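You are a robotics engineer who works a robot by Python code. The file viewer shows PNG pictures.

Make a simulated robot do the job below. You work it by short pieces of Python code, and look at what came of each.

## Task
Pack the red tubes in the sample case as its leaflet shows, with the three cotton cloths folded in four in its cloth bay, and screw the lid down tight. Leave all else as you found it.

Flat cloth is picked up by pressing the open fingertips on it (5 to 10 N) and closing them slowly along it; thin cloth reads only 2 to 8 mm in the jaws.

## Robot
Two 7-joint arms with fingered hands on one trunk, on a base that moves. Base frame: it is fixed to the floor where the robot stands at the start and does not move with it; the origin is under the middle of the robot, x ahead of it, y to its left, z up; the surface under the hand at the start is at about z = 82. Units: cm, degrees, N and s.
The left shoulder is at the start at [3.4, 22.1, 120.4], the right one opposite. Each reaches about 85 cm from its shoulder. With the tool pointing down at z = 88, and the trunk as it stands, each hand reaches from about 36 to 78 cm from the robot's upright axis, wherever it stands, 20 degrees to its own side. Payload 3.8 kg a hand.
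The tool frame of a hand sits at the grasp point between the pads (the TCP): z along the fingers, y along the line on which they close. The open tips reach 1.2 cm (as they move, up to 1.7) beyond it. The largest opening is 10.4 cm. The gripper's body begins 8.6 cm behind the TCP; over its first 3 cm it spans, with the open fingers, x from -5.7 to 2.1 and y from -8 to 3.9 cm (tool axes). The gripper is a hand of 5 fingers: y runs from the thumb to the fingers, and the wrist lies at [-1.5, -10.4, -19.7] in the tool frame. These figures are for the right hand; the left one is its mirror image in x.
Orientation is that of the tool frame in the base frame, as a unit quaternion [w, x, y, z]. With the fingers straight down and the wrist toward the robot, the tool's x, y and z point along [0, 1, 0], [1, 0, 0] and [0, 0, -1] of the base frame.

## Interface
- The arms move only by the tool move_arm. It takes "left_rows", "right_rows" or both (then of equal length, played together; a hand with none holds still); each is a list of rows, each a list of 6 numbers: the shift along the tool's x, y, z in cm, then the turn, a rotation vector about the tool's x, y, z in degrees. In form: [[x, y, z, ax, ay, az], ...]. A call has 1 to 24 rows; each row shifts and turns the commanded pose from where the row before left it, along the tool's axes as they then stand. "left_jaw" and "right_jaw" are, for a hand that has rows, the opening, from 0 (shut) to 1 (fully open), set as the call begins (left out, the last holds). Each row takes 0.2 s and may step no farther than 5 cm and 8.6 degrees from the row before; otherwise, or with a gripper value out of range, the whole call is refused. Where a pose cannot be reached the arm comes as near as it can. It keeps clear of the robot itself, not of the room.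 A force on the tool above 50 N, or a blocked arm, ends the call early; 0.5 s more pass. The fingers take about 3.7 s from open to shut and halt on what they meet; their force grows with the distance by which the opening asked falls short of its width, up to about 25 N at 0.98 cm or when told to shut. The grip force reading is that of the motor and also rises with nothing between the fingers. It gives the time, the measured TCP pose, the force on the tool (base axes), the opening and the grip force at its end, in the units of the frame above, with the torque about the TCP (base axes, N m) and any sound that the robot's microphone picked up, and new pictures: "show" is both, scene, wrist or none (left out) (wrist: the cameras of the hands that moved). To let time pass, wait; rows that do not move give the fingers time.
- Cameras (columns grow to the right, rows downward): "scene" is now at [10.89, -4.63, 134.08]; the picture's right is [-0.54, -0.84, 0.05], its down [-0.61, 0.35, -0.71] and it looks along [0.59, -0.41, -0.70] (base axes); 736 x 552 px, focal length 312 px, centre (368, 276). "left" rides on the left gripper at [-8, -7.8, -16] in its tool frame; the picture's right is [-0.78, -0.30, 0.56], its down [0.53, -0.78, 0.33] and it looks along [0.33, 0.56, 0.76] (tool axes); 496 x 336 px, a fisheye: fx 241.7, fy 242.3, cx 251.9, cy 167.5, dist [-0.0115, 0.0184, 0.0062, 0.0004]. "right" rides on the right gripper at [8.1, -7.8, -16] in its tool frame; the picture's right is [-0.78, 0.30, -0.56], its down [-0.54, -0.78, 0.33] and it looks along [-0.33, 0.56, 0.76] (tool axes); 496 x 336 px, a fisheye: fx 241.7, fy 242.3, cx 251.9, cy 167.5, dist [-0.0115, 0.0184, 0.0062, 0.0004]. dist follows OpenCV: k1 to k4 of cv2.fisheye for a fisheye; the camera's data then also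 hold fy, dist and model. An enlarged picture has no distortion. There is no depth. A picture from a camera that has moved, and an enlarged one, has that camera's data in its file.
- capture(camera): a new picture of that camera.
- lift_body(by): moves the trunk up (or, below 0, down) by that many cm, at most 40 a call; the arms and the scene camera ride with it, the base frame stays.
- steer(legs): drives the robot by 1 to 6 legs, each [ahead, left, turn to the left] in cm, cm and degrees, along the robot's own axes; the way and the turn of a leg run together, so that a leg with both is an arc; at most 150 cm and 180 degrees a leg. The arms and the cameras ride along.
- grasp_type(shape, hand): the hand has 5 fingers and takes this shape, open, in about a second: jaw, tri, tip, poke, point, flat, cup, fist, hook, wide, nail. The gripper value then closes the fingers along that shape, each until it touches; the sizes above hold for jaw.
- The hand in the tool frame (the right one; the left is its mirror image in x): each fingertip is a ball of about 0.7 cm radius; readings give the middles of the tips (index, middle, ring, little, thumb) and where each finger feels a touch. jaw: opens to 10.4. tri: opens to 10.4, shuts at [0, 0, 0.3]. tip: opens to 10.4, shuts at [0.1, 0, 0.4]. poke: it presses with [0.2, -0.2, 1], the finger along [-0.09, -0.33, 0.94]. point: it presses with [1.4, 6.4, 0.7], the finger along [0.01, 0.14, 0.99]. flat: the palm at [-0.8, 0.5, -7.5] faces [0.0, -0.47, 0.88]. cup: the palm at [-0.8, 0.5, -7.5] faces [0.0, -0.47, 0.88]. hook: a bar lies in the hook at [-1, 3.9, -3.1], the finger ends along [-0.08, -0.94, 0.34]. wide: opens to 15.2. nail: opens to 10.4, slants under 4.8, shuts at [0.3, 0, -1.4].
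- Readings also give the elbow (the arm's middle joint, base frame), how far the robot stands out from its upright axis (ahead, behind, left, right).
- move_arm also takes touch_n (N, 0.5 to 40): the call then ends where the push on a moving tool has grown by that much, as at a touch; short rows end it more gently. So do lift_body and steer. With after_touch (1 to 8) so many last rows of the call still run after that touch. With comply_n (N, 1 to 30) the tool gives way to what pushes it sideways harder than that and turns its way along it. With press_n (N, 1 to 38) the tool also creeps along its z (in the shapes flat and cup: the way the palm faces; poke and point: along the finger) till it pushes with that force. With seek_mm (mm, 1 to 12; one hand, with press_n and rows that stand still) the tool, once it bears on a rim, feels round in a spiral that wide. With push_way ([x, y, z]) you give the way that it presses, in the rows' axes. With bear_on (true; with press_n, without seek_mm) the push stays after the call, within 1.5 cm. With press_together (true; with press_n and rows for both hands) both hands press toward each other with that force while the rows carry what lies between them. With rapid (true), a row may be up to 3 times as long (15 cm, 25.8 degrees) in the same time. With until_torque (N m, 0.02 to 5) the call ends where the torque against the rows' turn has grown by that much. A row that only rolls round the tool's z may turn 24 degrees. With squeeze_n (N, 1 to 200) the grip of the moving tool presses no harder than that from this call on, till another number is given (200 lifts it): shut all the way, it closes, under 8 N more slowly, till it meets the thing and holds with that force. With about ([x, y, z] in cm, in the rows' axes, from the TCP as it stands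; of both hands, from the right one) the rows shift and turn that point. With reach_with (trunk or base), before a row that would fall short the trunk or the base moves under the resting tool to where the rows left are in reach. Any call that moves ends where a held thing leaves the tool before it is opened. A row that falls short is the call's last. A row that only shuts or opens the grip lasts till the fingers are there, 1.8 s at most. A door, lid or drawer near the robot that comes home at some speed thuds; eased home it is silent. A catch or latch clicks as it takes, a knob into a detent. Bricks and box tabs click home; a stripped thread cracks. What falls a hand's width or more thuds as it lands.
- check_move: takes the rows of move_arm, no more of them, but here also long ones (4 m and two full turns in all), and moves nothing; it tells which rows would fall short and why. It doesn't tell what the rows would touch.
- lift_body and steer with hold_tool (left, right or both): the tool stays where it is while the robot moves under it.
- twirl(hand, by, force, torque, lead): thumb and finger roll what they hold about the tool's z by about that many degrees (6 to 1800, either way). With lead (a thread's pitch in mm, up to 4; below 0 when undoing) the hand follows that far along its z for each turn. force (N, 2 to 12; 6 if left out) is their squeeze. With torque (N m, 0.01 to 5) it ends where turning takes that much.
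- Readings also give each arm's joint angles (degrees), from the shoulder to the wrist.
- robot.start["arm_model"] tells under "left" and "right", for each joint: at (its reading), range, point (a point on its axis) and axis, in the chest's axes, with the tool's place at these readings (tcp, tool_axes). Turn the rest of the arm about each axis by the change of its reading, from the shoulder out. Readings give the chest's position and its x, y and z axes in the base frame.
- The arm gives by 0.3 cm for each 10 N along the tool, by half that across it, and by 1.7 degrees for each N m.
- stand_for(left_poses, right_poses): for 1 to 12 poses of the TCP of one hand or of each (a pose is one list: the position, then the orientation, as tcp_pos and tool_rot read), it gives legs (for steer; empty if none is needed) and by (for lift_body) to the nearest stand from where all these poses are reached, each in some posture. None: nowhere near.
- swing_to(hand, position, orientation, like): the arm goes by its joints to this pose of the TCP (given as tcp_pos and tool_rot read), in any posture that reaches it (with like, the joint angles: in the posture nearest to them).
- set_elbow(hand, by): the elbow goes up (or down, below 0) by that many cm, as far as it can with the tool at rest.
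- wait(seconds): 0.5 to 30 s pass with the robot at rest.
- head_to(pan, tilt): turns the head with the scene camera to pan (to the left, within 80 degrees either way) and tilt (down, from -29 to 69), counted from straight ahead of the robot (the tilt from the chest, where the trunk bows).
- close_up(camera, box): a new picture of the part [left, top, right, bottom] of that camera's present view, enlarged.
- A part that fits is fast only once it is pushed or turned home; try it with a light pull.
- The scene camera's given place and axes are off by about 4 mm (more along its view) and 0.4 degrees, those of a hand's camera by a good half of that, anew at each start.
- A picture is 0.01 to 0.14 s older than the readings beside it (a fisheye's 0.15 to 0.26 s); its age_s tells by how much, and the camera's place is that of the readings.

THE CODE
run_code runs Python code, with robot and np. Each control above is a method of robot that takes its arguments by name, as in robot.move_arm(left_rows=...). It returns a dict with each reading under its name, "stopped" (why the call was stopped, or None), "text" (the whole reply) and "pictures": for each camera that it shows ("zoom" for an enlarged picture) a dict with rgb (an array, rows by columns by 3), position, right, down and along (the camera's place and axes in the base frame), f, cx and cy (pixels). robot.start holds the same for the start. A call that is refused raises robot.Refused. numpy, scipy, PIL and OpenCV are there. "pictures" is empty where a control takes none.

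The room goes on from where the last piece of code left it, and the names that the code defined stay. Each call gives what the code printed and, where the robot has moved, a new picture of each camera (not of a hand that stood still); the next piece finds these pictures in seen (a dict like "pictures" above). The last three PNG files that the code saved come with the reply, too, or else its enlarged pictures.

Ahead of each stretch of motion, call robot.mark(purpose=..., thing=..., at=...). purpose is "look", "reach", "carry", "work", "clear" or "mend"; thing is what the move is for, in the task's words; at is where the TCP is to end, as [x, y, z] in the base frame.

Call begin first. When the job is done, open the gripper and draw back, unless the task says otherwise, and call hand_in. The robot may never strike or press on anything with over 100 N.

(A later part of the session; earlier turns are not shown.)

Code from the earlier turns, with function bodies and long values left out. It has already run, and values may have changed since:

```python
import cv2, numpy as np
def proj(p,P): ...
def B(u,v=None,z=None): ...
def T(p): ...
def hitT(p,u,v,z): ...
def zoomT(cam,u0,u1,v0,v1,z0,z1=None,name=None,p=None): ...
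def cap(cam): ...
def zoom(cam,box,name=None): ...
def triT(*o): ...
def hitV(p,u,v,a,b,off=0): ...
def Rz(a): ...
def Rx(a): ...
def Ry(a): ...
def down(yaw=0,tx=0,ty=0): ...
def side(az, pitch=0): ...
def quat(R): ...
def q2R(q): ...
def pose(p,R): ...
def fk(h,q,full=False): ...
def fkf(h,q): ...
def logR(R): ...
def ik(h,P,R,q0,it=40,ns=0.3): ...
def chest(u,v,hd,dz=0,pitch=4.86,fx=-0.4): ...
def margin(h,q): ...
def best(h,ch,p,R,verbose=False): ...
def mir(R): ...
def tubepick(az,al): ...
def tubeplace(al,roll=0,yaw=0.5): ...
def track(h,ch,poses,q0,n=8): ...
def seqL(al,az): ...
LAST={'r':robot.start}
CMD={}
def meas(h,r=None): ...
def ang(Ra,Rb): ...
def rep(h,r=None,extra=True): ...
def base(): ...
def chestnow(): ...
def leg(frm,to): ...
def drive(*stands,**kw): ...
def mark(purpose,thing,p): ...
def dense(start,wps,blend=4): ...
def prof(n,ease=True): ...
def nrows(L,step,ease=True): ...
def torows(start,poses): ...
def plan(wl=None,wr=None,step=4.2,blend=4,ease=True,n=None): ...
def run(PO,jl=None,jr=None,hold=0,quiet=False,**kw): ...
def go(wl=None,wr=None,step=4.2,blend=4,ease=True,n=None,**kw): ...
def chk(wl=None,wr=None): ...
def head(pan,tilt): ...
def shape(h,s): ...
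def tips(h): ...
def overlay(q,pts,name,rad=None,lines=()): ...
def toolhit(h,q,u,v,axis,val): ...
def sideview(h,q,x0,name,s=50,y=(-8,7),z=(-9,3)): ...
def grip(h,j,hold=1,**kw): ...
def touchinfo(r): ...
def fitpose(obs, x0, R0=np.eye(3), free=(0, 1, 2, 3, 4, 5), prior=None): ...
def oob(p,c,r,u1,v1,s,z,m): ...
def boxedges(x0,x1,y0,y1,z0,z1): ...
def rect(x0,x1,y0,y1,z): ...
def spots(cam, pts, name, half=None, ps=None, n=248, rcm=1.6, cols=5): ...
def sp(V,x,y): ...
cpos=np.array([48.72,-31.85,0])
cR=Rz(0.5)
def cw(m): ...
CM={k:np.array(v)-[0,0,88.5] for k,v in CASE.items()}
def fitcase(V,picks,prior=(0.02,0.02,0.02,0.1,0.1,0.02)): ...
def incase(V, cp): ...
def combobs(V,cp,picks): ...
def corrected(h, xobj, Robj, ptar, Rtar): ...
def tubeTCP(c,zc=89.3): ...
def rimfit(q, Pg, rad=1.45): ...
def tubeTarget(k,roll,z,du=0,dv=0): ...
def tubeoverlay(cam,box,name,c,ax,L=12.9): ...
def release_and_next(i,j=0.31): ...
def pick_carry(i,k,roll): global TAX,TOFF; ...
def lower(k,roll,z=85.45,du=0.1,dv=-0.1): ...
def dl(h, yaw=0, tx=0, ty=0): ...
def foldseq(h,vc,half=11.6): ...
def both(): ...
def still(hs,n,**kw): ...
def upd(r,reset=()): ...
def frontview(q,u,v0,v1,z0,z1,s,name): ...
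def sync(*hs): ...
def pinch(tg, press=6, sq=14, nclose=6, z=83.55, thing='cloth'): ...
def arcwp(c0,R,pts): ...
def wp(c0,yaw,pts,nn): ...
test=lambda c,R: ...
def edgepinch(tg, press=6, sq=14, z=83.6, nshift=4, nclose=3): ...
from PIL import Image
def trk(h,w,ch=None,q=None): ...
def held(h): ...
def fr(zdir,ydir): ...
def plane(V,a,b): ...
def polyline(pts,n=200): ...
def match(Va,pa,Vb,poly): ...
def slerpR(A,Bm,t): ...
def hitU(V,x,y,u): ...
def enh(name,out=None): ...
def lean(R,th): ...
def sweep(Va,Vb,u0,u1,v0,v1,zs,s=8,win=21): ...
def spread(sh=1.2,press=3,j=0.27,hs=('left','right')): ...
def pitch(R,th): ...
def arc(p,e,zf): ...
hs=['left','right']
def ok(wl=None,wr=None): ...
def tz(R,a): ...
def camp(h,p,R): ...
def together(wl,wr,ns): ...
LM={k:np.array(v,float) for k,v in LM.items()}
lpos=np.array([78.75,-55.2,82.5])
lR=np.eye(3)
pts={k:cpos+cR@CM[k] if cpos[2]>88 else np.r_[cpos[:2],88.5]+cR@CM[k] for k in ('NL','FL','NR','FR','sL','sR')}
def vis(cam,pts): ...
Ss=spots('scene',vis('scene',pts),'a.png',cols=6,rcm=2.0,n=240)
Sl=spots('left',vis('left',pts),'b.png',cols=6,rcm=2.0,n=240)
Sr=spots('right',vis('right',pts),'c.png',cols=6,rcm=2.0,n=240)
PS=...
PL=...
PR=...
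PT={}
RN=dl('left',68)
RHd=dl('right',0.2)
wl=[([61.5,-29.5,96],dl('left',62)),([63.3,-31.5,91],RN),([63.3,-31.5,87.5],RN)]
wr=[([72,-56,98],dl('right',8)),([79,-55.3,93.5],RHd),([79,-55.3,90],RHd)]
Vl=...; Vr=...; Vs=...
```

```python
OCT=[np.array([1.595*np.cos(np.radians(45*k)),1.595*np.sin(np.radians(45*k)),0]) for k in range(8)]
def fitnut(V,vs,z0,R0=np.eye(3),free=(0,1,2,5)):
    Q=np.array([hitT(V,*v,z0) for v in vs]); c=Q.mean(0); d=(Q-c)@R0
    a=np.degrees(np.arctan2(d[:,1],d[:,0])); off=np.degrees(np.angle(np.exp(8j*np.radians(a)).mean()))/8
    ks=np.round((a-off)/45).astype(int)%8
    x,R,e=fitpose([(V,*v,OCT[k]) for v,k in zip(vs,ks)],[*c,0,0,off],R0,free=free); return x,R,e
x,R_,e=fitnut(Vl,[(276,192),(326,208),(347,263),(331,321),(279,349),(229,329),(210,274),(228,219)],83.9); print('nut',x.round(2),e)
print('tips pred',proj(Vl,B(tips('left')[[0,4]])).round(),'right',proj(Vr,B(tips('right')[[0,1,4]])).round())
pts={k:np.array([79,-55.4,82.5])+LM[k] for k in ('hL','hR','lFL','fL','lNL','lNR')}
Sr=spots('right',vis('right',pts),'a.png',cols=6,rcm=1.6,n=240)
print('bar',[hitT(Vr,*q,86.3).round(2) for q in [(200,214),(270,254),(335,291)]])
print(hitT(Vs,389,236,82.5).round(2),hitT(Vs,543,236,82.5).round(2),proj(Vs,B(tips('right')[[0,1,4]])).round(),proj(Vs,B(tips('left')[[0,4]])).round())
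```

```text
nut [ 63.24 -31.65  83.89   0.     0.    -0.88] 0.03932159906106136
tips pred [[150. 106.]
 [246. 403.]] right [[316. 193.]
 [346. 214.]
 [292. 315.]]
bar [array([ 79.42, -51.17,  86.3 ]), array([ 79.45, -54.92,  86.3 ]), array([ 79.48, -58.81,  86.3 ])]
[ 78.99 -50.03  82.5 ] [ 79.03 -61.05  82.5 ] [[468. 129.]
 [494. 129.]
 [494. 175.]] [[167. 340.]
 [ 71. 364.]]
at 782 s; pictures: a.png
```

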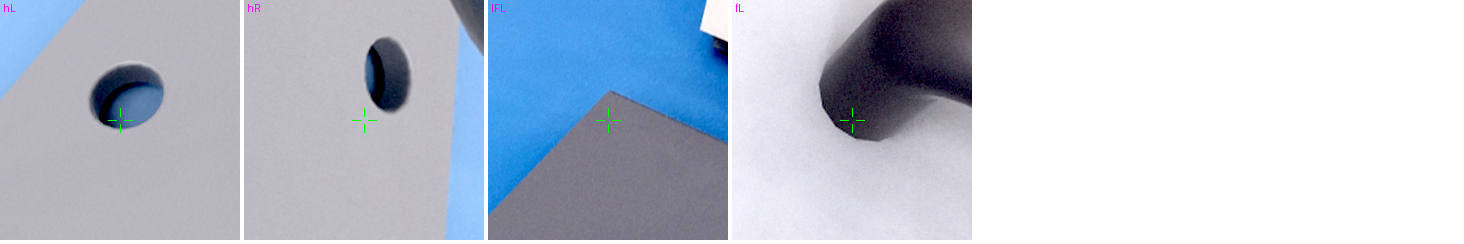

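```python
for z in (82.4,82.55,82.7):
    a=hitT(*sp(Sr['hL'],127,94),z); b=hitT(*sp(Sr['hR'],388,75),z); print(z,a.round(2),b.round(2),np.linalg.norm(a-b).round(2),((a+b)/2).round(2),np.degrees(np.arctan2(*(b-a)[[0]],-(b-a)[1])).round(2),hitT(*sp(Sr['lFL'],610,91),z).round(2),hitT(*sp(Sr['fL'],866,95),z).round(2))
print(meas('right')[0],CMD['right'][0])
Zl=zoomT('left',75,83,-63,-47,82,91,'a.png'); print(proj(Zl,B(tips('right')[[0,1,4]])).round())
```

```text
82.4 [ 79.4  -33.11  82.4 ] [ 79.75 -78.03  82.4 ] 44.92 [ 79.58 -55.57  82.4 ] 0.45 [ 88.98 -31.53  82.4 ] [ 79.44 -49.9   82.4 ]
82.55 [ 79.35 -33.2   82.55] [ 79.7  -77.84  82.55] 44.64 [ 79.52 -55.52  82.55] 0.45 [ 88.87 -31.63  82.55] [ 79.39 -49.89  82.55]
82.7 [ 79.3  -33.29  82.7 ] [ 79.64 -77.64  82.7 ] 44.35 [ 79.47 -55.47  82.7 ] 0.45 [ 88.75 -31.73  82.7 ] [ 79.33 -49.87  82.7 ]
[ 78.93 -55.3   90.12] [ 79.  -55.3  90. ]
[[200. 269.]
 [206. 240.]
 [271. 204.]]
at 782 s; pictures: a.png
```

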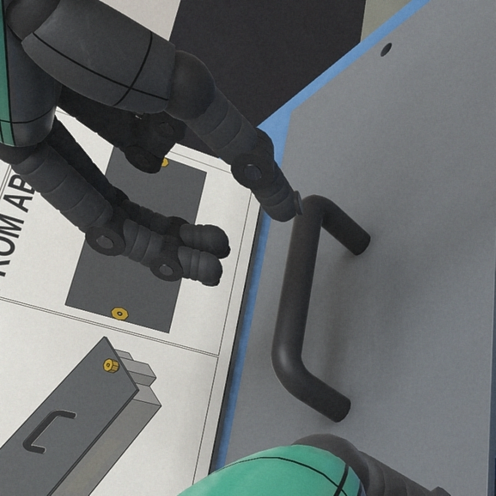

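```python
RN=dl('left',68.4); RHd=dl('right',0.45)
pN=np.array([63.3,-31.6,83.42]); pH=np.array([79.4,-55.45,86.62])
r=go([(pN,RN)],[(pH,RHd)],step=1.5,quiet=True,touch_n=6)
r=still(hs,7,jl=0.1,jr=0,squeeze_n=10,quiet=True)
r=still(['right'],2,jr=0,squeeze_n=200)
rep('left'); 
for h in hs: print(h,np.array(r[h+'_fingertips'])[[0,1,4]].tolist() if h+'_fingertips' in r else None)
Vl=zoomT('left',60.5,66,-34.5,-28.5,82,86,'a.png'); Vr=zoomT('right',76,83,-60,-49,83,89,'b.png')
```

```text
right t 787.8 p [ 79.28 -55.41  86.71] dcmd [-0.12  0.04  0.09] 0.23 F [-0.48 -1.49  0.2 ] gap 0.65 gf 24.7 stop None
   q [ 62.  20. -46.  52.  35. -58.  22.] elb [ 37. -66. 107.]
left t 787.8 p [ 63.18 -31.75  83.48] dcmd [-0.12 -0.15  0.06] 0.33 F [ 0.82 -0.43  0.7 ] gap 2.65 gf 9.7 stop None
   q [ 71.  32. -83.  77.  90. -46. -31.] elb [ 36.  -1. 110.]
left [[-0.04, 2.07, 0.47], [0.94, -0.17, -5.94], [0.0, -1.99, 0.33]]
right [[0.8, 1.11, 0.38], [-0.48, 1.11, 0.39], [0.04, -1.1, 0.32]]
at 788 s; pictures: scene, right, left, a.png, b.png
```

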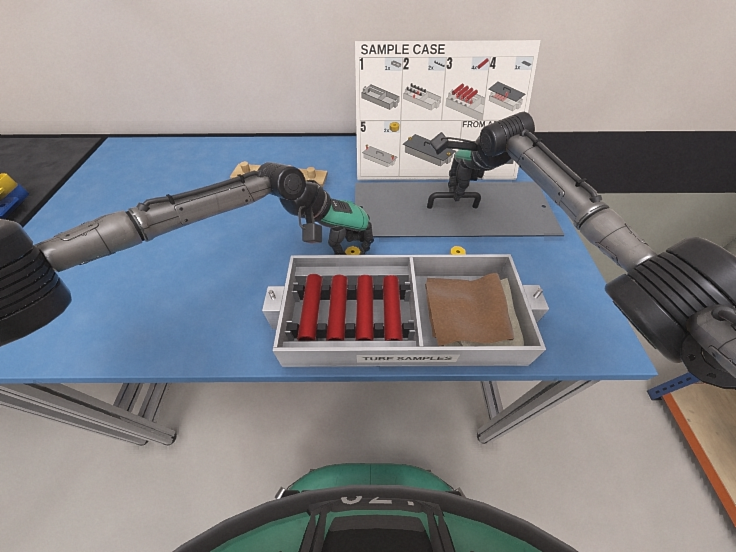

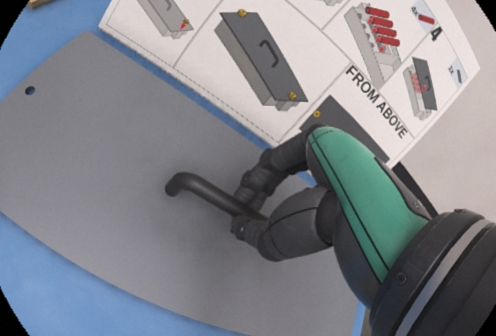

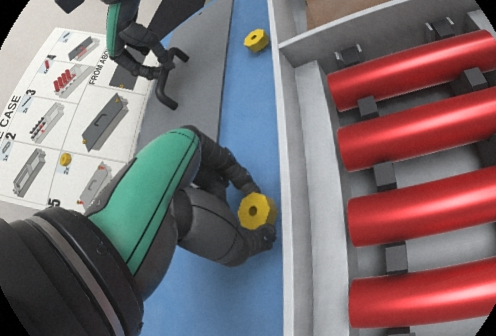

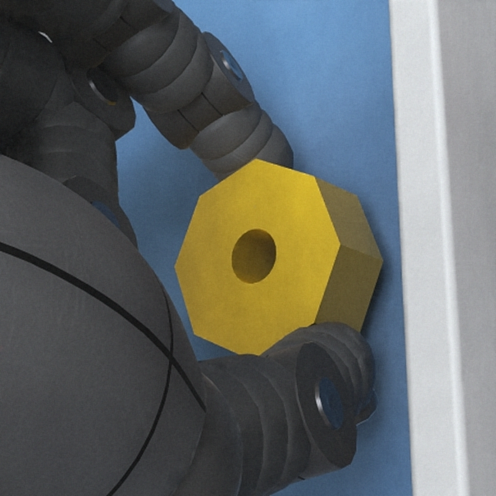

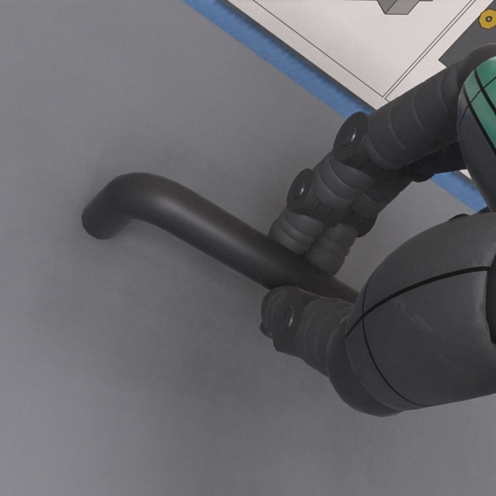

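```python
mark('carry','lid',[48.9,-41.2,97])
RW=dl('left',85)
wl=[([63.5,-31.4,90],RN),([61,-24,95],dl('left',72)),([54,-10,95],dl('left',82)),([50,-5,91],RW)]
wr=[(pH+[-0.2,0,4],RHd)]
trk('left',wl)
if ok(wl,wr):
    r=go(wl,wr,step=2.8,blend=3,hold=3)
    print(r['right_mean force'],r['right_moment'],np.array(r['right_fingertips'])[[0,1,4]].tolist())
    zoomT('scene',66,90,-80,-30,82,92,'a.png'); zoomT('left',46,52,-23,-16,88,92,'b.png')
```

```text
left [ 63.5 -31.4  90. ] margin 55.1 err 0.0 elbow z 109.9 [ 69.  33. -71.  82.  85. -58. -28.]
left [ 61 -24  95] margin 48.7 err 0.0 elbow z 110.2 [ 67.  45. -62.  92.  91. -66. -35.]
left [ 54 -10  95] margin 42.2 err 0.0 elbow z 111.4 [ 56.  68. -52.  99. 108. -73. -60.]
left [50 -5 91] margin 42.5 err 0.0 elbow z 113.7 [ 43.  76. -48. 101. 113. -70. -73.]
left t 792.4 p [49.97 -5.06 91.03] dcmd [-0.03 -0.06  0.03] 0.16 F [ 0.43 -0.26  0.2 ] gap 2.58 gf 9.7 stop None
   q [ 68.  80. -75. 102. 119. -65. -75.] elb [ 19.  15. 117.]
right t 792.4 p [ 79.15 -55.46  90.7 ] dcmd [-0.05 -0.01  0.08] 0.28 F [-0.13 -0.48 -4.9 ] gap 0.65 gf 24.8 stop None
   q [ 64.  22. -45.  58.  35. -63.  23.] elb [ 37. -67. 108.]
[-0.45, -0.36, -4.94] [0.04, -0.04, 0.04] [[0.83, 1.09, 0.35], [-1.02, 1.07, 0.42], [-0.03, -1.06, 0.33]]
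at 792 s; pictures: scene, right, left, a.png, b.png
```

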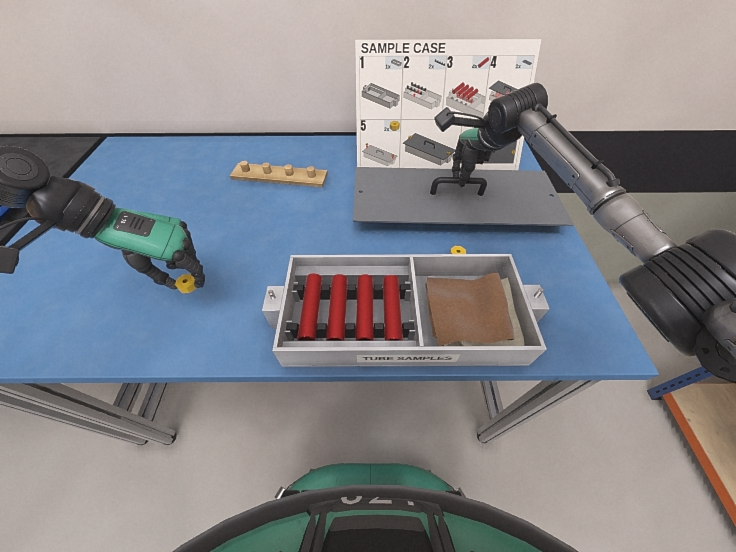

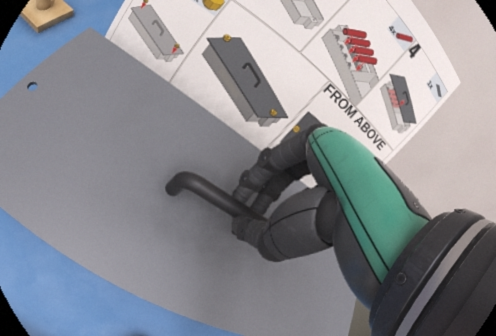

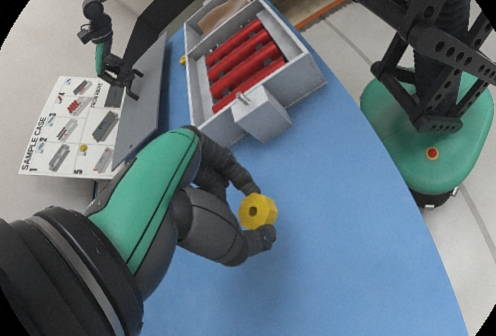

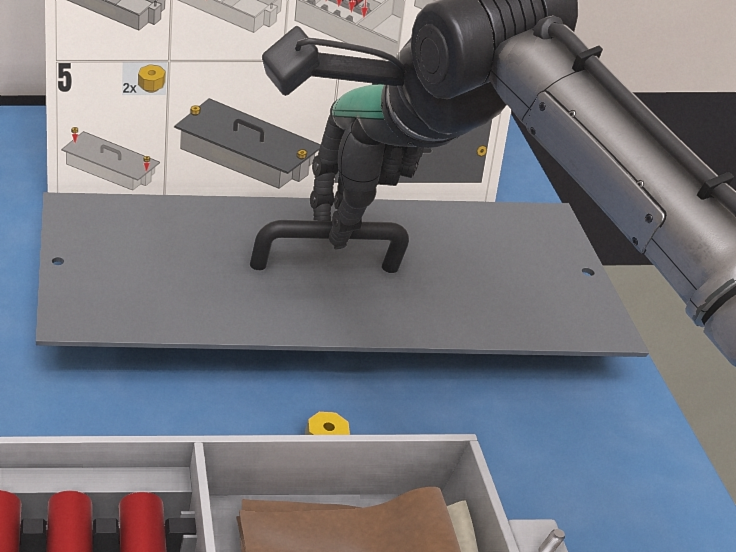

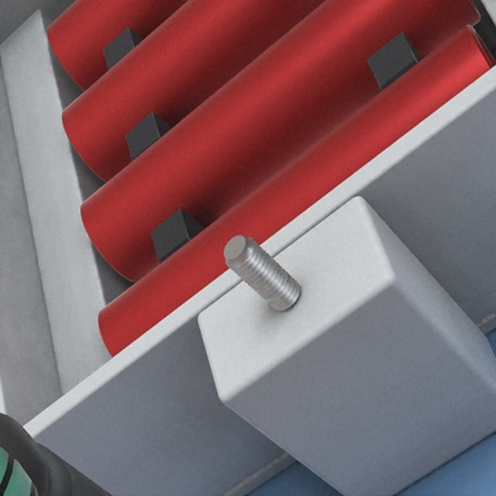

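```python
CP={'NL':(39.41,-20.85,88.5),'FL':(58.3,-20.65,88.5),'NR':(39.83,-62.0,88.5),'FR':(58.74,-61.8,88.5),'sL':(48.86,-19.25,90.5),'sR':(49.3,-63.45,90.5),'bL':(48.86,-19.25,88.5),'bR':(49.3,-63.45,88.5)}
CP={k:np.array(v) for k,v in CP.items()}
Cs=spots('scene',CP,'a.png',cols=4,rcm=1.2,n=300); Cl=spots('left',vis('left',CP),'b.png',cols=4,rcm=1.2,n=300)
LM={'lNL':(-9.45,23.6,0),'lFL':(9.45,23.6,0),'lNR':(-9.45,-23.6,0),'lFR':(9.45,-23.6,0),'hL':(0,22.1,0),'hR':(0,-22.1,0)}
LM={k:np.array(v,float) for k,v in LM.items()}
V=zoomT('scene',66,90,-80,-30,82,92)
x,R_,e=fitpose([(V,37,341,LM['lNL']),(V,44,192,LM['lFL']),(V,648,353,LM['lNR']),(V,569,202,LM['lFR']),(V,58,261,LM['hL']),(V,588,272,LM['hR'])],[79,-55.4,86.5]); print(x.round(2),e)
Ls=spots('scene',{k:x[:3]+R_@v for k,v in LM.items()},'c.png',cols=4,rcm=1.2,n=300)
```

```text
[ 79.02 -55.5   86.37   1.19  -1.24  -0.1 ] 0.03780154174769046
at 792 s; pictures: a.png, b.png, c.png
```

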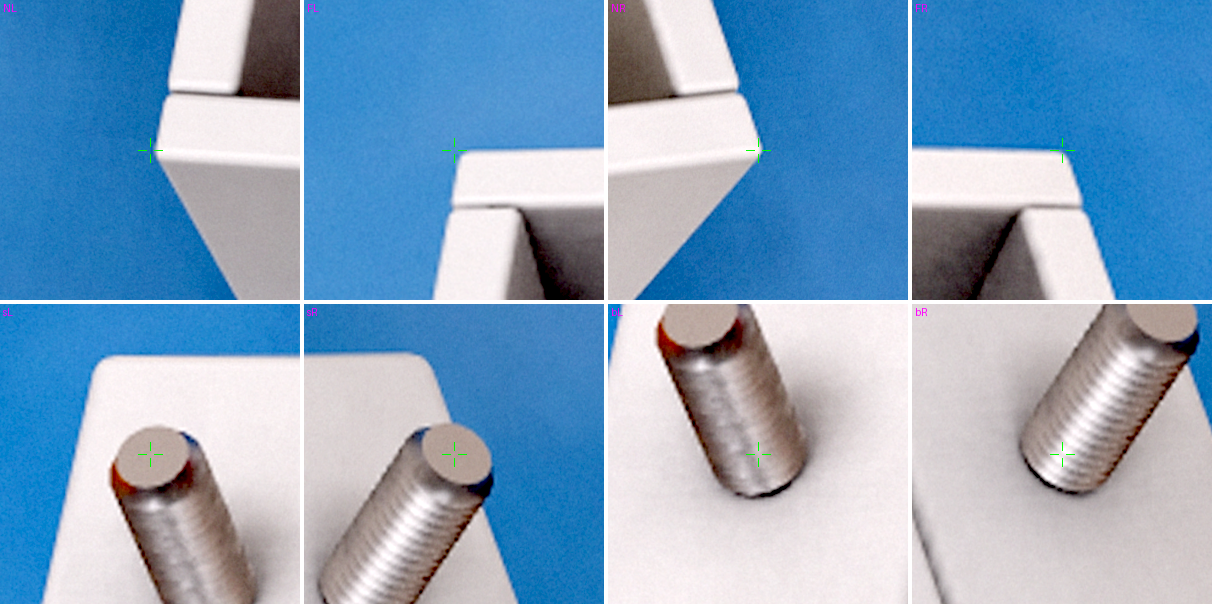

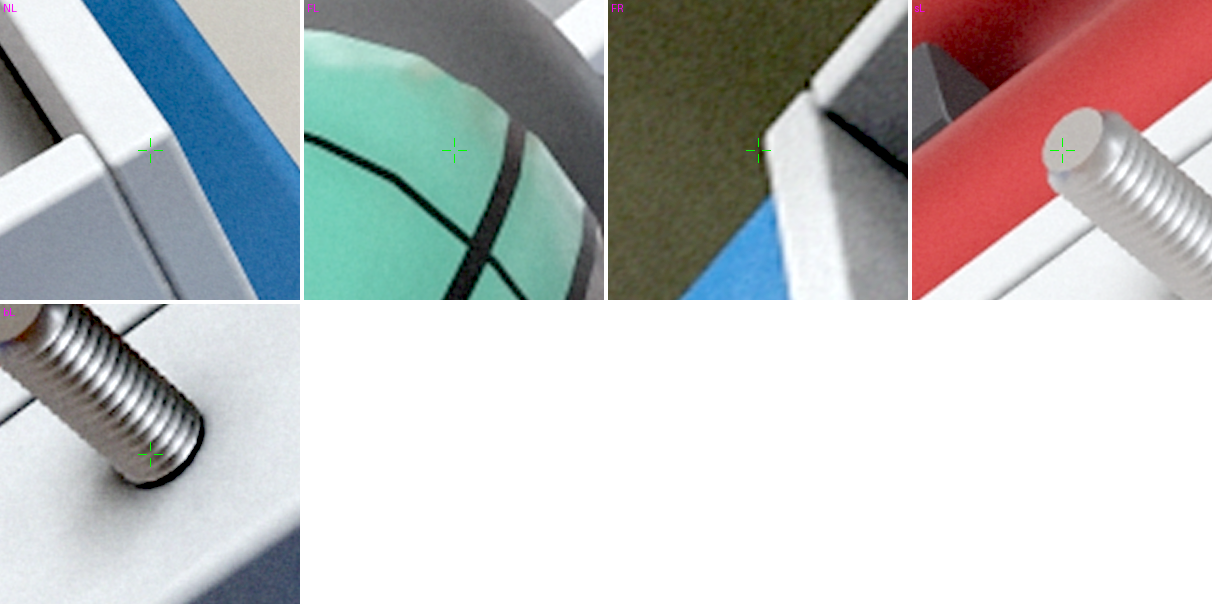

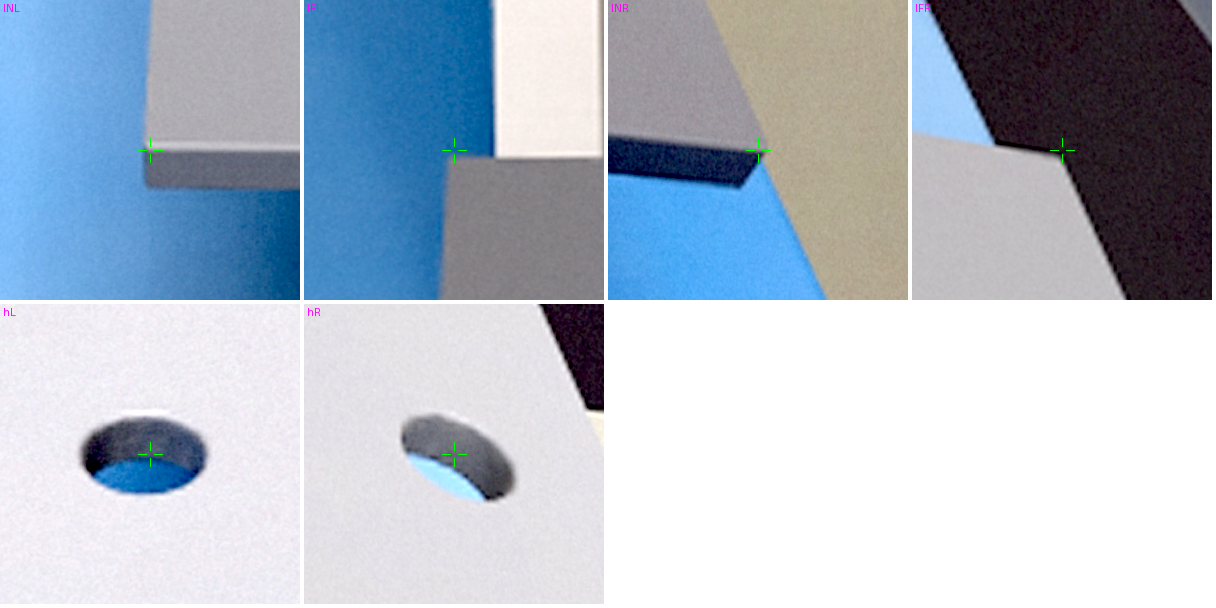

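```python
PCs={'NL':(153,158),'FL':(461,152),'NR':(765,154),'FR':(1064,152),'sL':(152,457),'sR':(456,456),'bL':(761,456),'bR':(1064,451)}
PCl={'NL':(171,131),'FR':(764,135),'sL':(1073,140),'bL':(159,441)}
for k in PCs: print(k,hitT(*sp(Cs[k],*PCs[k]),CP[k][2]).round(2))
for k in PCl: print('tri',k,triT(sp(Cs[k],*PCs[k]),sp(Cl[k],*PCl[k])))
PLs={'lNL':(145,150),'lFL':(447,157),'lNR':(765,152),'lFR':(1060,155),'hL':(144,455),'hR':(458,458)}
x,R_,e=fitpose([(*sp(Ls[k],*PLs[k]),LM[k]) for k in PLs],[79,-55.4,86.5]); print(x.round(2),e)
ctr=np.array([49.07,-41.36,92.5]); Rt=Rz(0.57)
p1,R1=corrected('right',x[:3],R_,ctr,Rt); p0=CMD['right'][0].copy(); print(p1)
wr=[(p0+[-1.5,0.5,4.5],slerpR(RHd,R1,0.6)),(np.r_[66,-48.5,p1[2]+1.2],R1),(p1+[1.5,-0.6,0.8],R1),(p1,R1)]
trk('right',wr)
if ok(None,wr):
    r=go(None,wr,step=2.0,blend=3,hold=4)
    pts={k:ctr+Rt@v for k,v in LM.items()}; pts.update({k:CP[k] for k in ('NL','NR','bL')})
    Ls=spots('scene',{k:pts[k] for k in pts if k!='bL'},'a.png',cols=4,rcm=1.2,n=300); Ll=spots('left',vis('left',{k:pts[k] for k in pts if k!='NR'}),'b.png',cols=4,rcm=1.2,n=300)
```

```text
NL [ 39.34 -20.89  88.5 ]
FL [ 58.28 -20.71  88.5 ]
NR [ 39.79 -62.05  88.5 ]
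FR [ 58.72 -61.81  88.5 ]
sL [ 48.83 -19.27  90.5 ]
sR [ 49.28 -63.46  90.5 ]
bL [ 48.84 -19.28  88.5 ]
bR [ 49.33 -63.48  88.5 ]
tri NL (array([ 39.25, -20.89,  88.56]), array([0.07, 0.07]))
tri FR (array([ 58.62, -61.76,  88.57]), array([0.03, 0.03]))
tri sL (array([ 48.78, -19.28,  90.51]), array([0.04, 0.04]))
tri bL (array([ 48.77, -19.3 ,  88.54]), array([0.04, 0.04]))
[ 78.88 -55.45  86.45   1.25  -0.96  -0.04] 0.012578862047021744
[ 49.46 -41.26  96.66]
right [ 77.7 -55.   95.1] margin 45.2 err 0.0 elbow z 108.0 [ 67.  26. -49.  65.  39. -70.  27.]
right [ 66.  -48.5  97.9] margin 31.6 err 0.0 elbow z 109.0 [ 66.  38. -59. 100.  41. -83.  50.]
right [ 51.  -41.9  97.5] margin 15.0 err 0.0 elbow z 110.2 [ 76.  42. -78. 129.  43. -94.  79.]
right [ 49.5 -41.3  96.7] margin 13.0 err 0.0 elbow z 114.2 [ 87.  43. -90. 131.  46. -89.  88.]
right t 798.0 p [ 49.37 -41.3   96.73] dcmd [-0.09 -0.04  0.07] 0.17 F [-0.39 -0.37 -4.9 ] gap 0.65 gf 25.1 stop None
   q [  48.   33.  -55.  131.   25. -106.   64.] elb [ 31. -71. 103.]
at 798 s; pictures: scene, right, a.png, b.png
```

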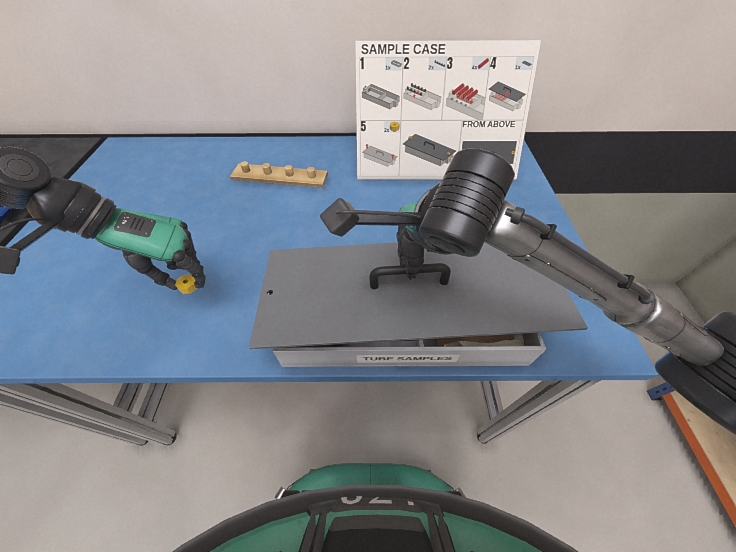

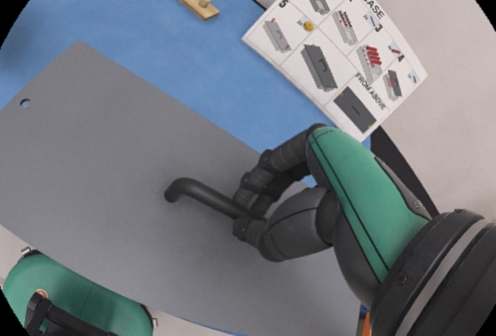

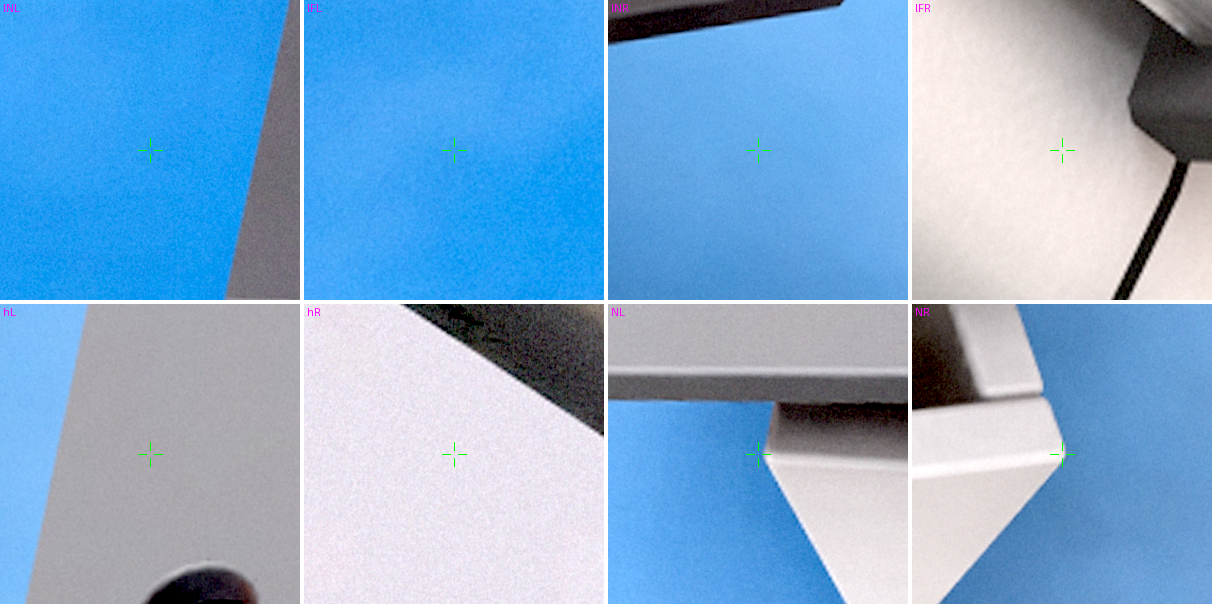

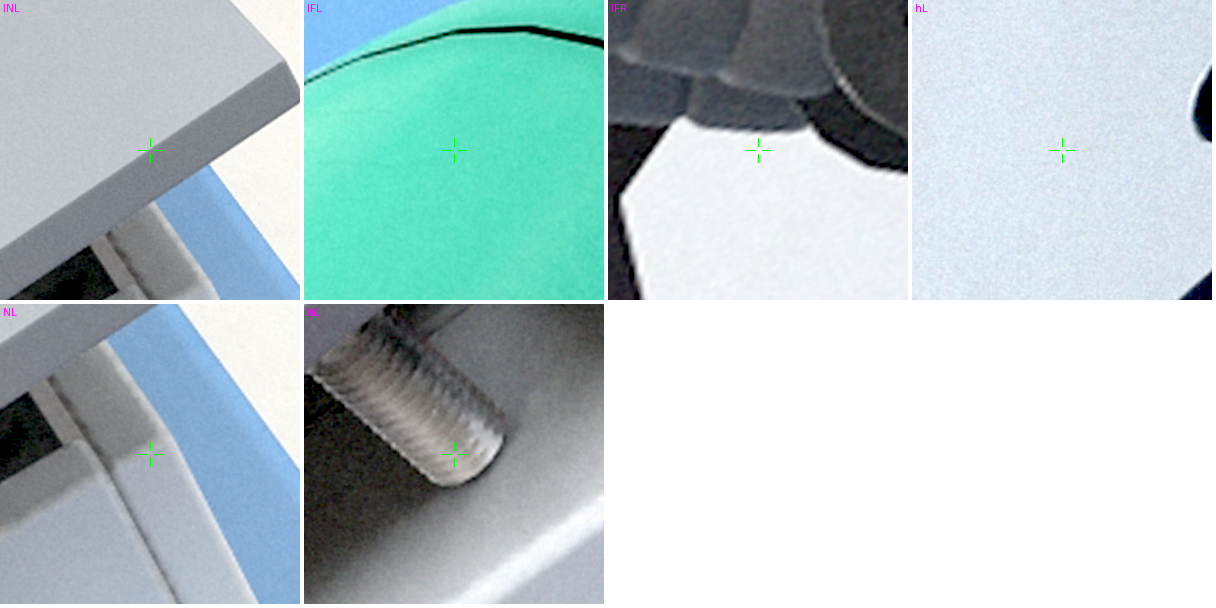

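```python
print(np.array(LAST['r']['right_fingertips'])[[0,1,4]].tolist())
V=cap('scene')
x,R_,e=fitpose([(V,249.5,347,LM['lNL']),(V,270.5,250,LM['lFL']),(V,587.5,328,LM['lNR']),(V,269.8,292.5,LM['hL'])],[49,-41.3,92.5],prior=[0,0,0.05,0.02,0.02,0]); print(x.round(2),e)
pts={k:x[:3]+R_@v for k,v in LM.items()}
Ls=spots('scene',pts,'a.png',cols=4,rcm=1.2,n=300); Ll=spots('left',vis('left',pts),'b.png',cols=4,rcm=1.2,n=300); Lr=spots('right',vis('right',pts),'c.png',cols=4,rcm=1.2,n=300)
```

```text
[[0.81, 0.95, 0.33], [-1.09, 1.03, 0.27], [-0.11, -1.23, 0.33]]
[ 49.07 -41.59  92.41  -2.95   1.64   2.41] 0.05906862615279146
at 798 s; pictures: a.png, b.png, c.png
```

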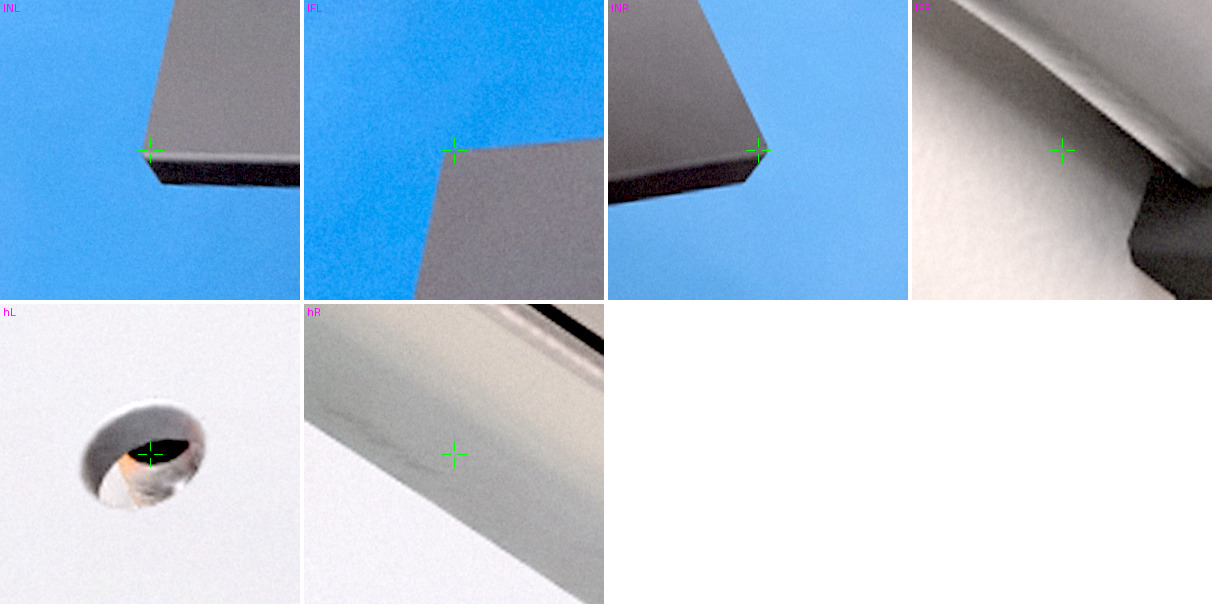

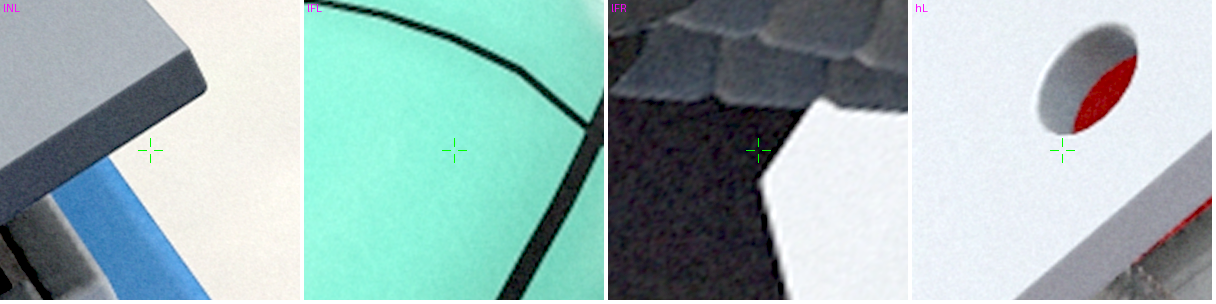

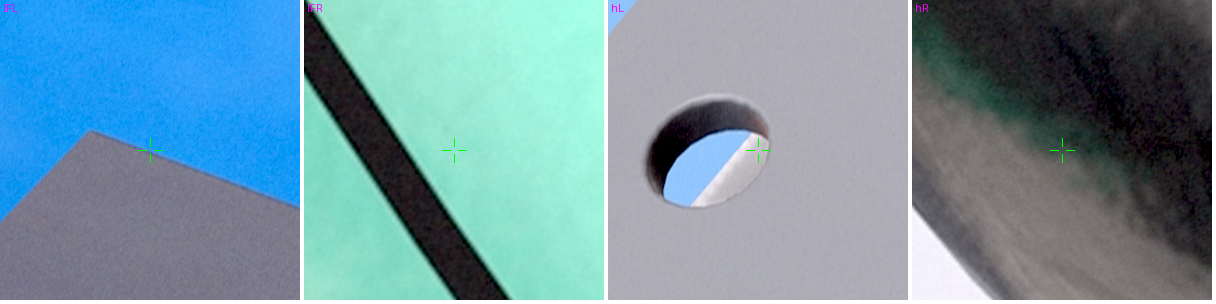

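```python
def fitlid(Ps,Pl,x0):
    o=[(*sp(Ls[k],*v),LM[k]) for k,v in Ps.items()]+[(*sp(Ll[k],*v),LM[k]) for k,v in Pl.items()]
    x,R,e=fitpose(o,x0); print('lid',x.round(2),round(e,3),'hL',(x[:3]+R@LM['hL']).round(2),'hR',(x[:3]+R@LM['hR']).round(2)); return x,R
x,R_=fitlid({'lNL':(142,154),'lFL':(446,152),'lNR':(768,150),'hL':(143,455)},{},x)
x,R_=fitlid({'lNL':(142,154),'lFL':(446,152),'lNR':(768,150),'hL':(143,455)},{'lNL':(189,49),'hL':(1087,79)},x)
print(triT(sp(Ls['hL'],143,455),sp(Ll['hL'],1087,79)),triT(sp(Ls['lNL'],142,154),sp(Ll['lNL'],189,49)))
V=cap('left'); overlay(V,np.array([x[:3]+R_@v for v in LM.values()]),'a.png',2) if False else Image.fromarray(V['rgb']).resize((992,672)).save('a.png')
print(proj(V,B(np.array([x[:3]+R_@v for v in LM.values()]))).round()*2)
```

```text
lid [ 48.97 -41.62  92.51  -2.71   1.95   2.55] 0.004 hL [ 47.97 -19.57  91.49] hR [ 49.97 -63.68  93.54]
lid [ 48.85 -41.72  92.53  -2.09   2.3    2.99] 0.161 hL [ 47.69 -19.66  91.75] hR [ 50.02 -63.77  93.31]
(array([ 47.69, -19.65,  91.69]), array([0.13, 0.13])) (array([ 38.13, -18.61,  92.13]), array([0.16, 0.16]))
[[624.  72.]
 [368. 278.]
 [444. -74.]
 [340.  24.]
 [476. 162.]
 [392. -22.]]
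at 798 s; pictures: a.png
```

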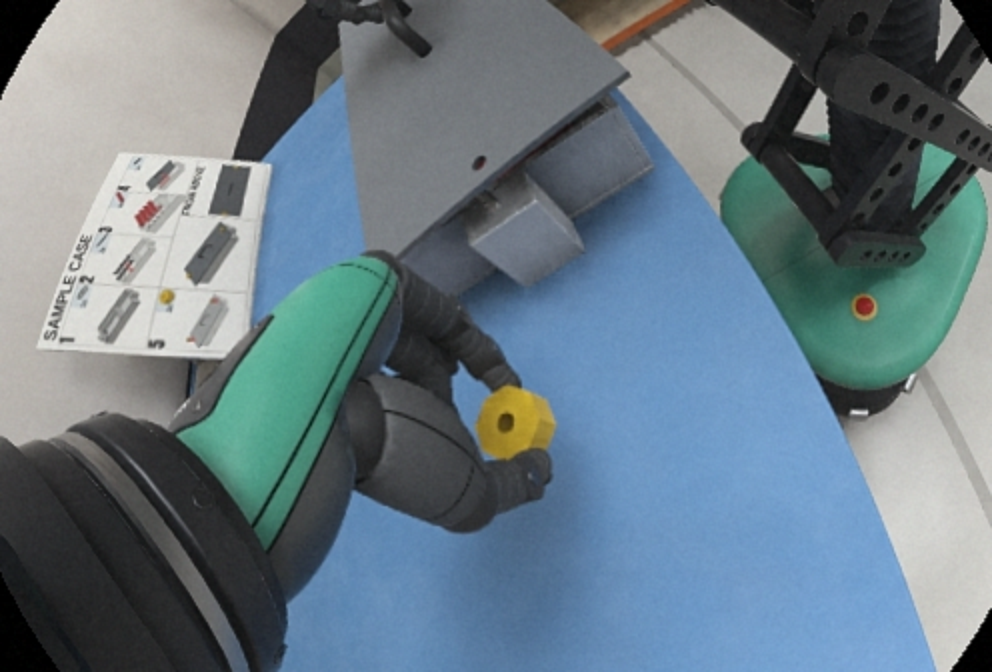

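```python
pts={k:x[:3]+R_@LM[k] for k in ('hL','lNL')}
ims=[]
for i in range(3):
    Ls=spots('scene',pts,'a.png',cols=2,rcm=1.2,n=240); Ll=spots('left',pts,'b.png',cols=2,rcm=1.2,n=240)
    ims.append(np.hstack([np.array(Image.open('a.png')),np.array(Image.open('b.png'))]))
    if i<2: r=upd(robot.wait(seconds=0.5)); print(r['time_s'],r['right_moment'],np.array(r['right_fingertips'])[[0,1,4]].tolist())
Image.fromarray(np.vstack(ims)).save('c.png')
```

```text
798.5 [0.03, -0.11, 0.04] [[0.87, 0.92, 0.29], [-1.09, 1.03, 0.27], [-0.11, -1.23, 0.33]]
799.0 [0.02, -0.09, 0.03] [[0.87, 0.92, 0.29], [-1.09, 1.03, 0.27], [-0.11, -1.23, 0.33]]
at 799 s; pictures: scene, a.png, b.png, c.png
```

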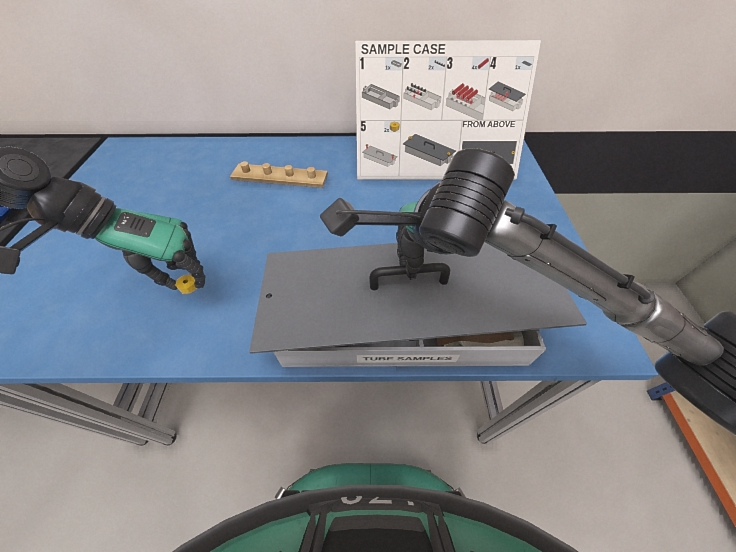

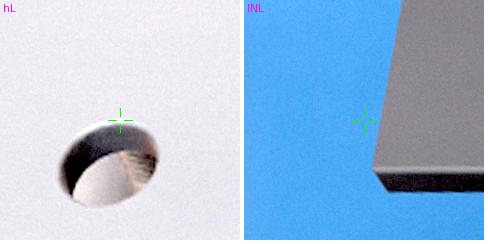

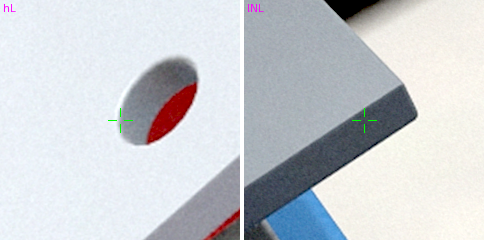

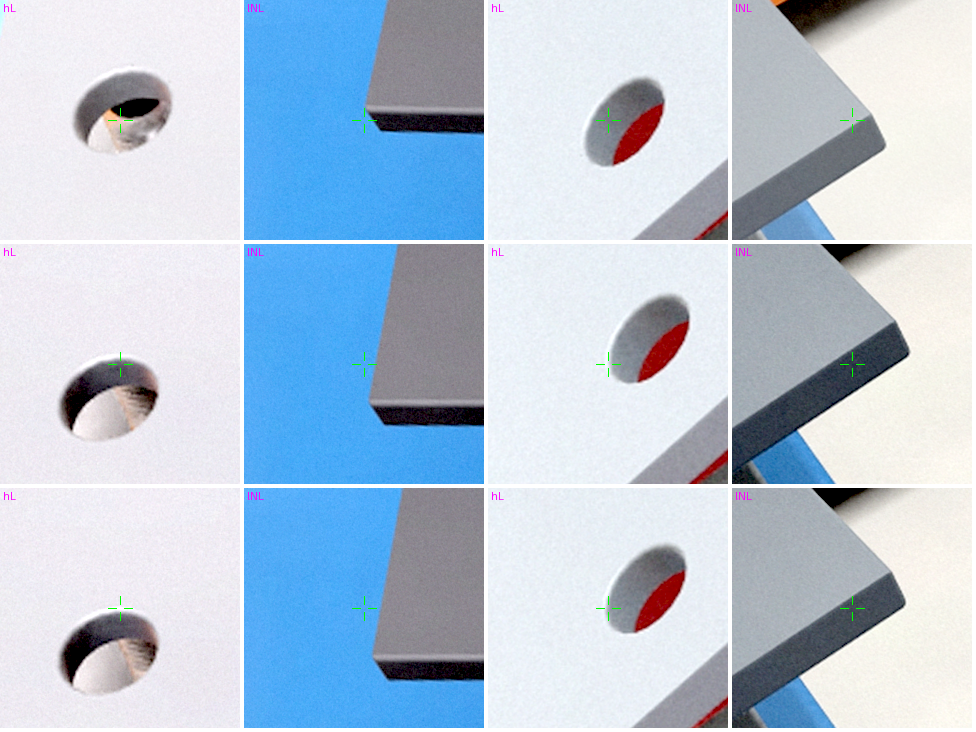

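```python
print(triT(sp(Ls['hL'],108,164),sp(Ll['hL'],159,100)),triT(sp(Ls['lNL'],373,169),sp(Ll['lNL'],403,83)))
def look_lid(x,R,keys=('hL','lNL','lFL','lNR','hR','lFR'),rcm=1.4):
    global Ls,Ll
    pts={k:x[:3]+R@LM[k] for k in keys}
    Ls=spots('scene',pts,'a.png',cols=6,rcm=rcm,n=240); Ll=spots('left',{k:pts[k] for k in ('hL','lNL')},'b.png',cols=6,rcm=rcm,n=240)
    Image.fromarray(np.vstack([np.array(Image.open('a.png')),np.array(Image.open('b.png'))])).save('c.png')
    for v in Ll.values(): v['off']=(v['off'][0],244)
    import os; os.remove('a.png'); os.remove('b.png')
r=upd(robot.wait(seconds=1.0)); print(np.array(r['right_fingertips'])[[0,1,4]].tolist())
look_lid(x,Rz(1.2)@R_)
```

```text
(array([ 47.23, -19.61,  91.68]), array([0.02, 0.02])) (array([ 37.64, -18.87,  92.1 ]), array([0.01, 0.01]))
[[0.29, 0.53, 0.09], [-1.11, 0.36, -0.03], [-0.25, -0.25, -0.06]]
at 801 s; pictures: scene, right, c.png
```

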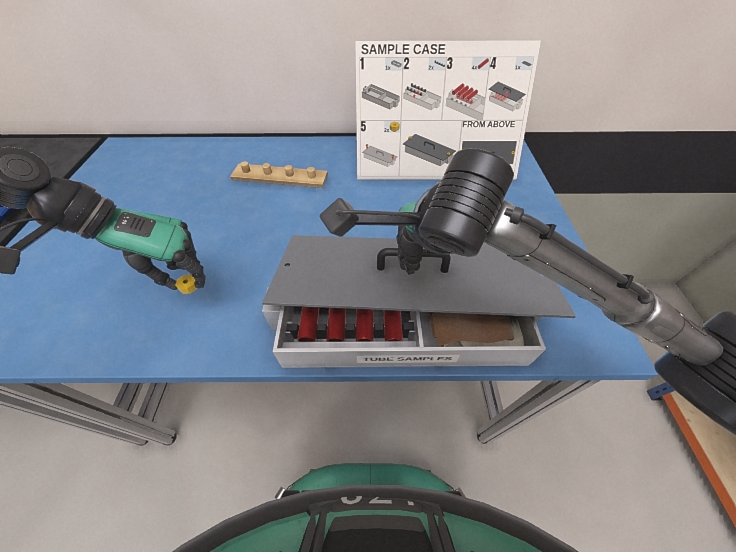

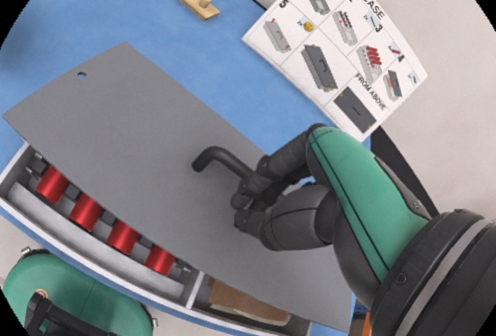

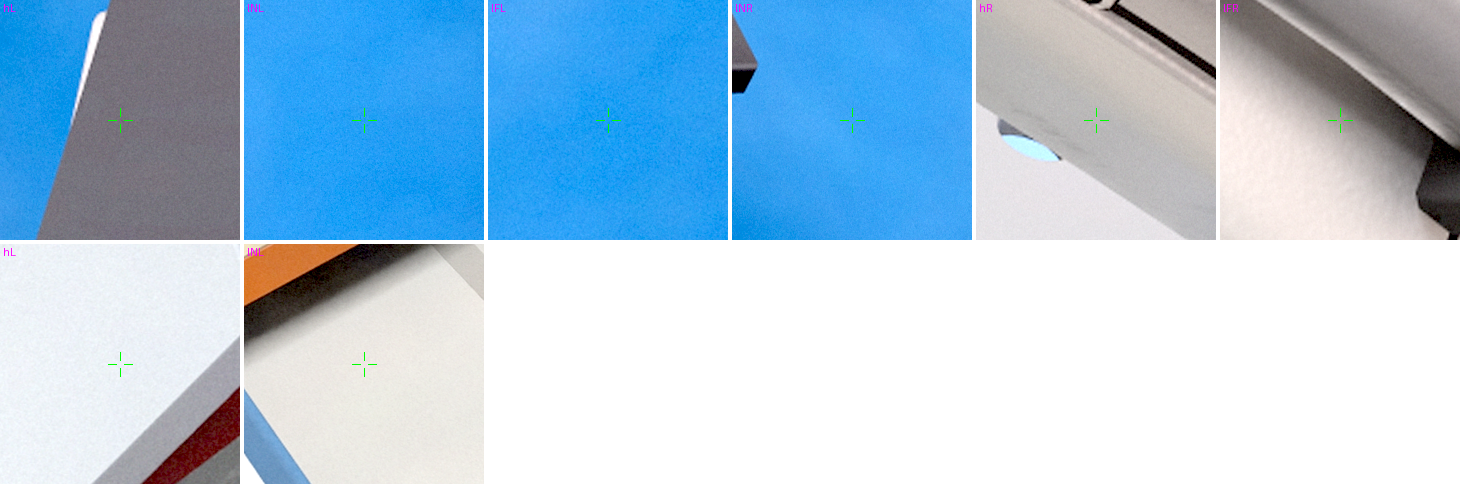

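```python
print([l for l in r['text'].split('\n') if not l.startswith(('left_','chest','trunk','robot','stands','head'))])
V=zoomT('scene',38,66,-68,-15,86,96,'a.png'); Vl=zoom('left',[130,0,340,160],'b.png'); Vr=zoom('right',[170,110,330,270],'c.png')
```

```text
['time_s: 800.0', 'right_tcp_pos: [30.48, -56.65, 96.95]', 'right_tool_rot: [-0.001, 0.823, 0.569, -0.012]', 'right_force: [-0.2, -0.2, -0.1]', 'right_mean force: [-0.47, -0.27, -3.91]', 'right_moment: [0.02, -0.06, 0.03]', 'right_finger_gap: 0.7', 'right_finger_force: 24.3', 'right_shape: tri', 'right_fingertips: [[0.29, 0.53, 0.09], [-1.11, 0.36, -0.03], [-2.55, -0.51, -6.54], [-3.79, -0.55, -7.06], [-0.25, -0.25, -0.06]]', 'right_joint angles: [48.1, 32.5, -54.5, 131.3, 25.3, -106.5, 63.7]', 'right_elbow: [2.6, -77.9, 102.8]']
at 801 s; pictures: a.png, b.png, c.png
```

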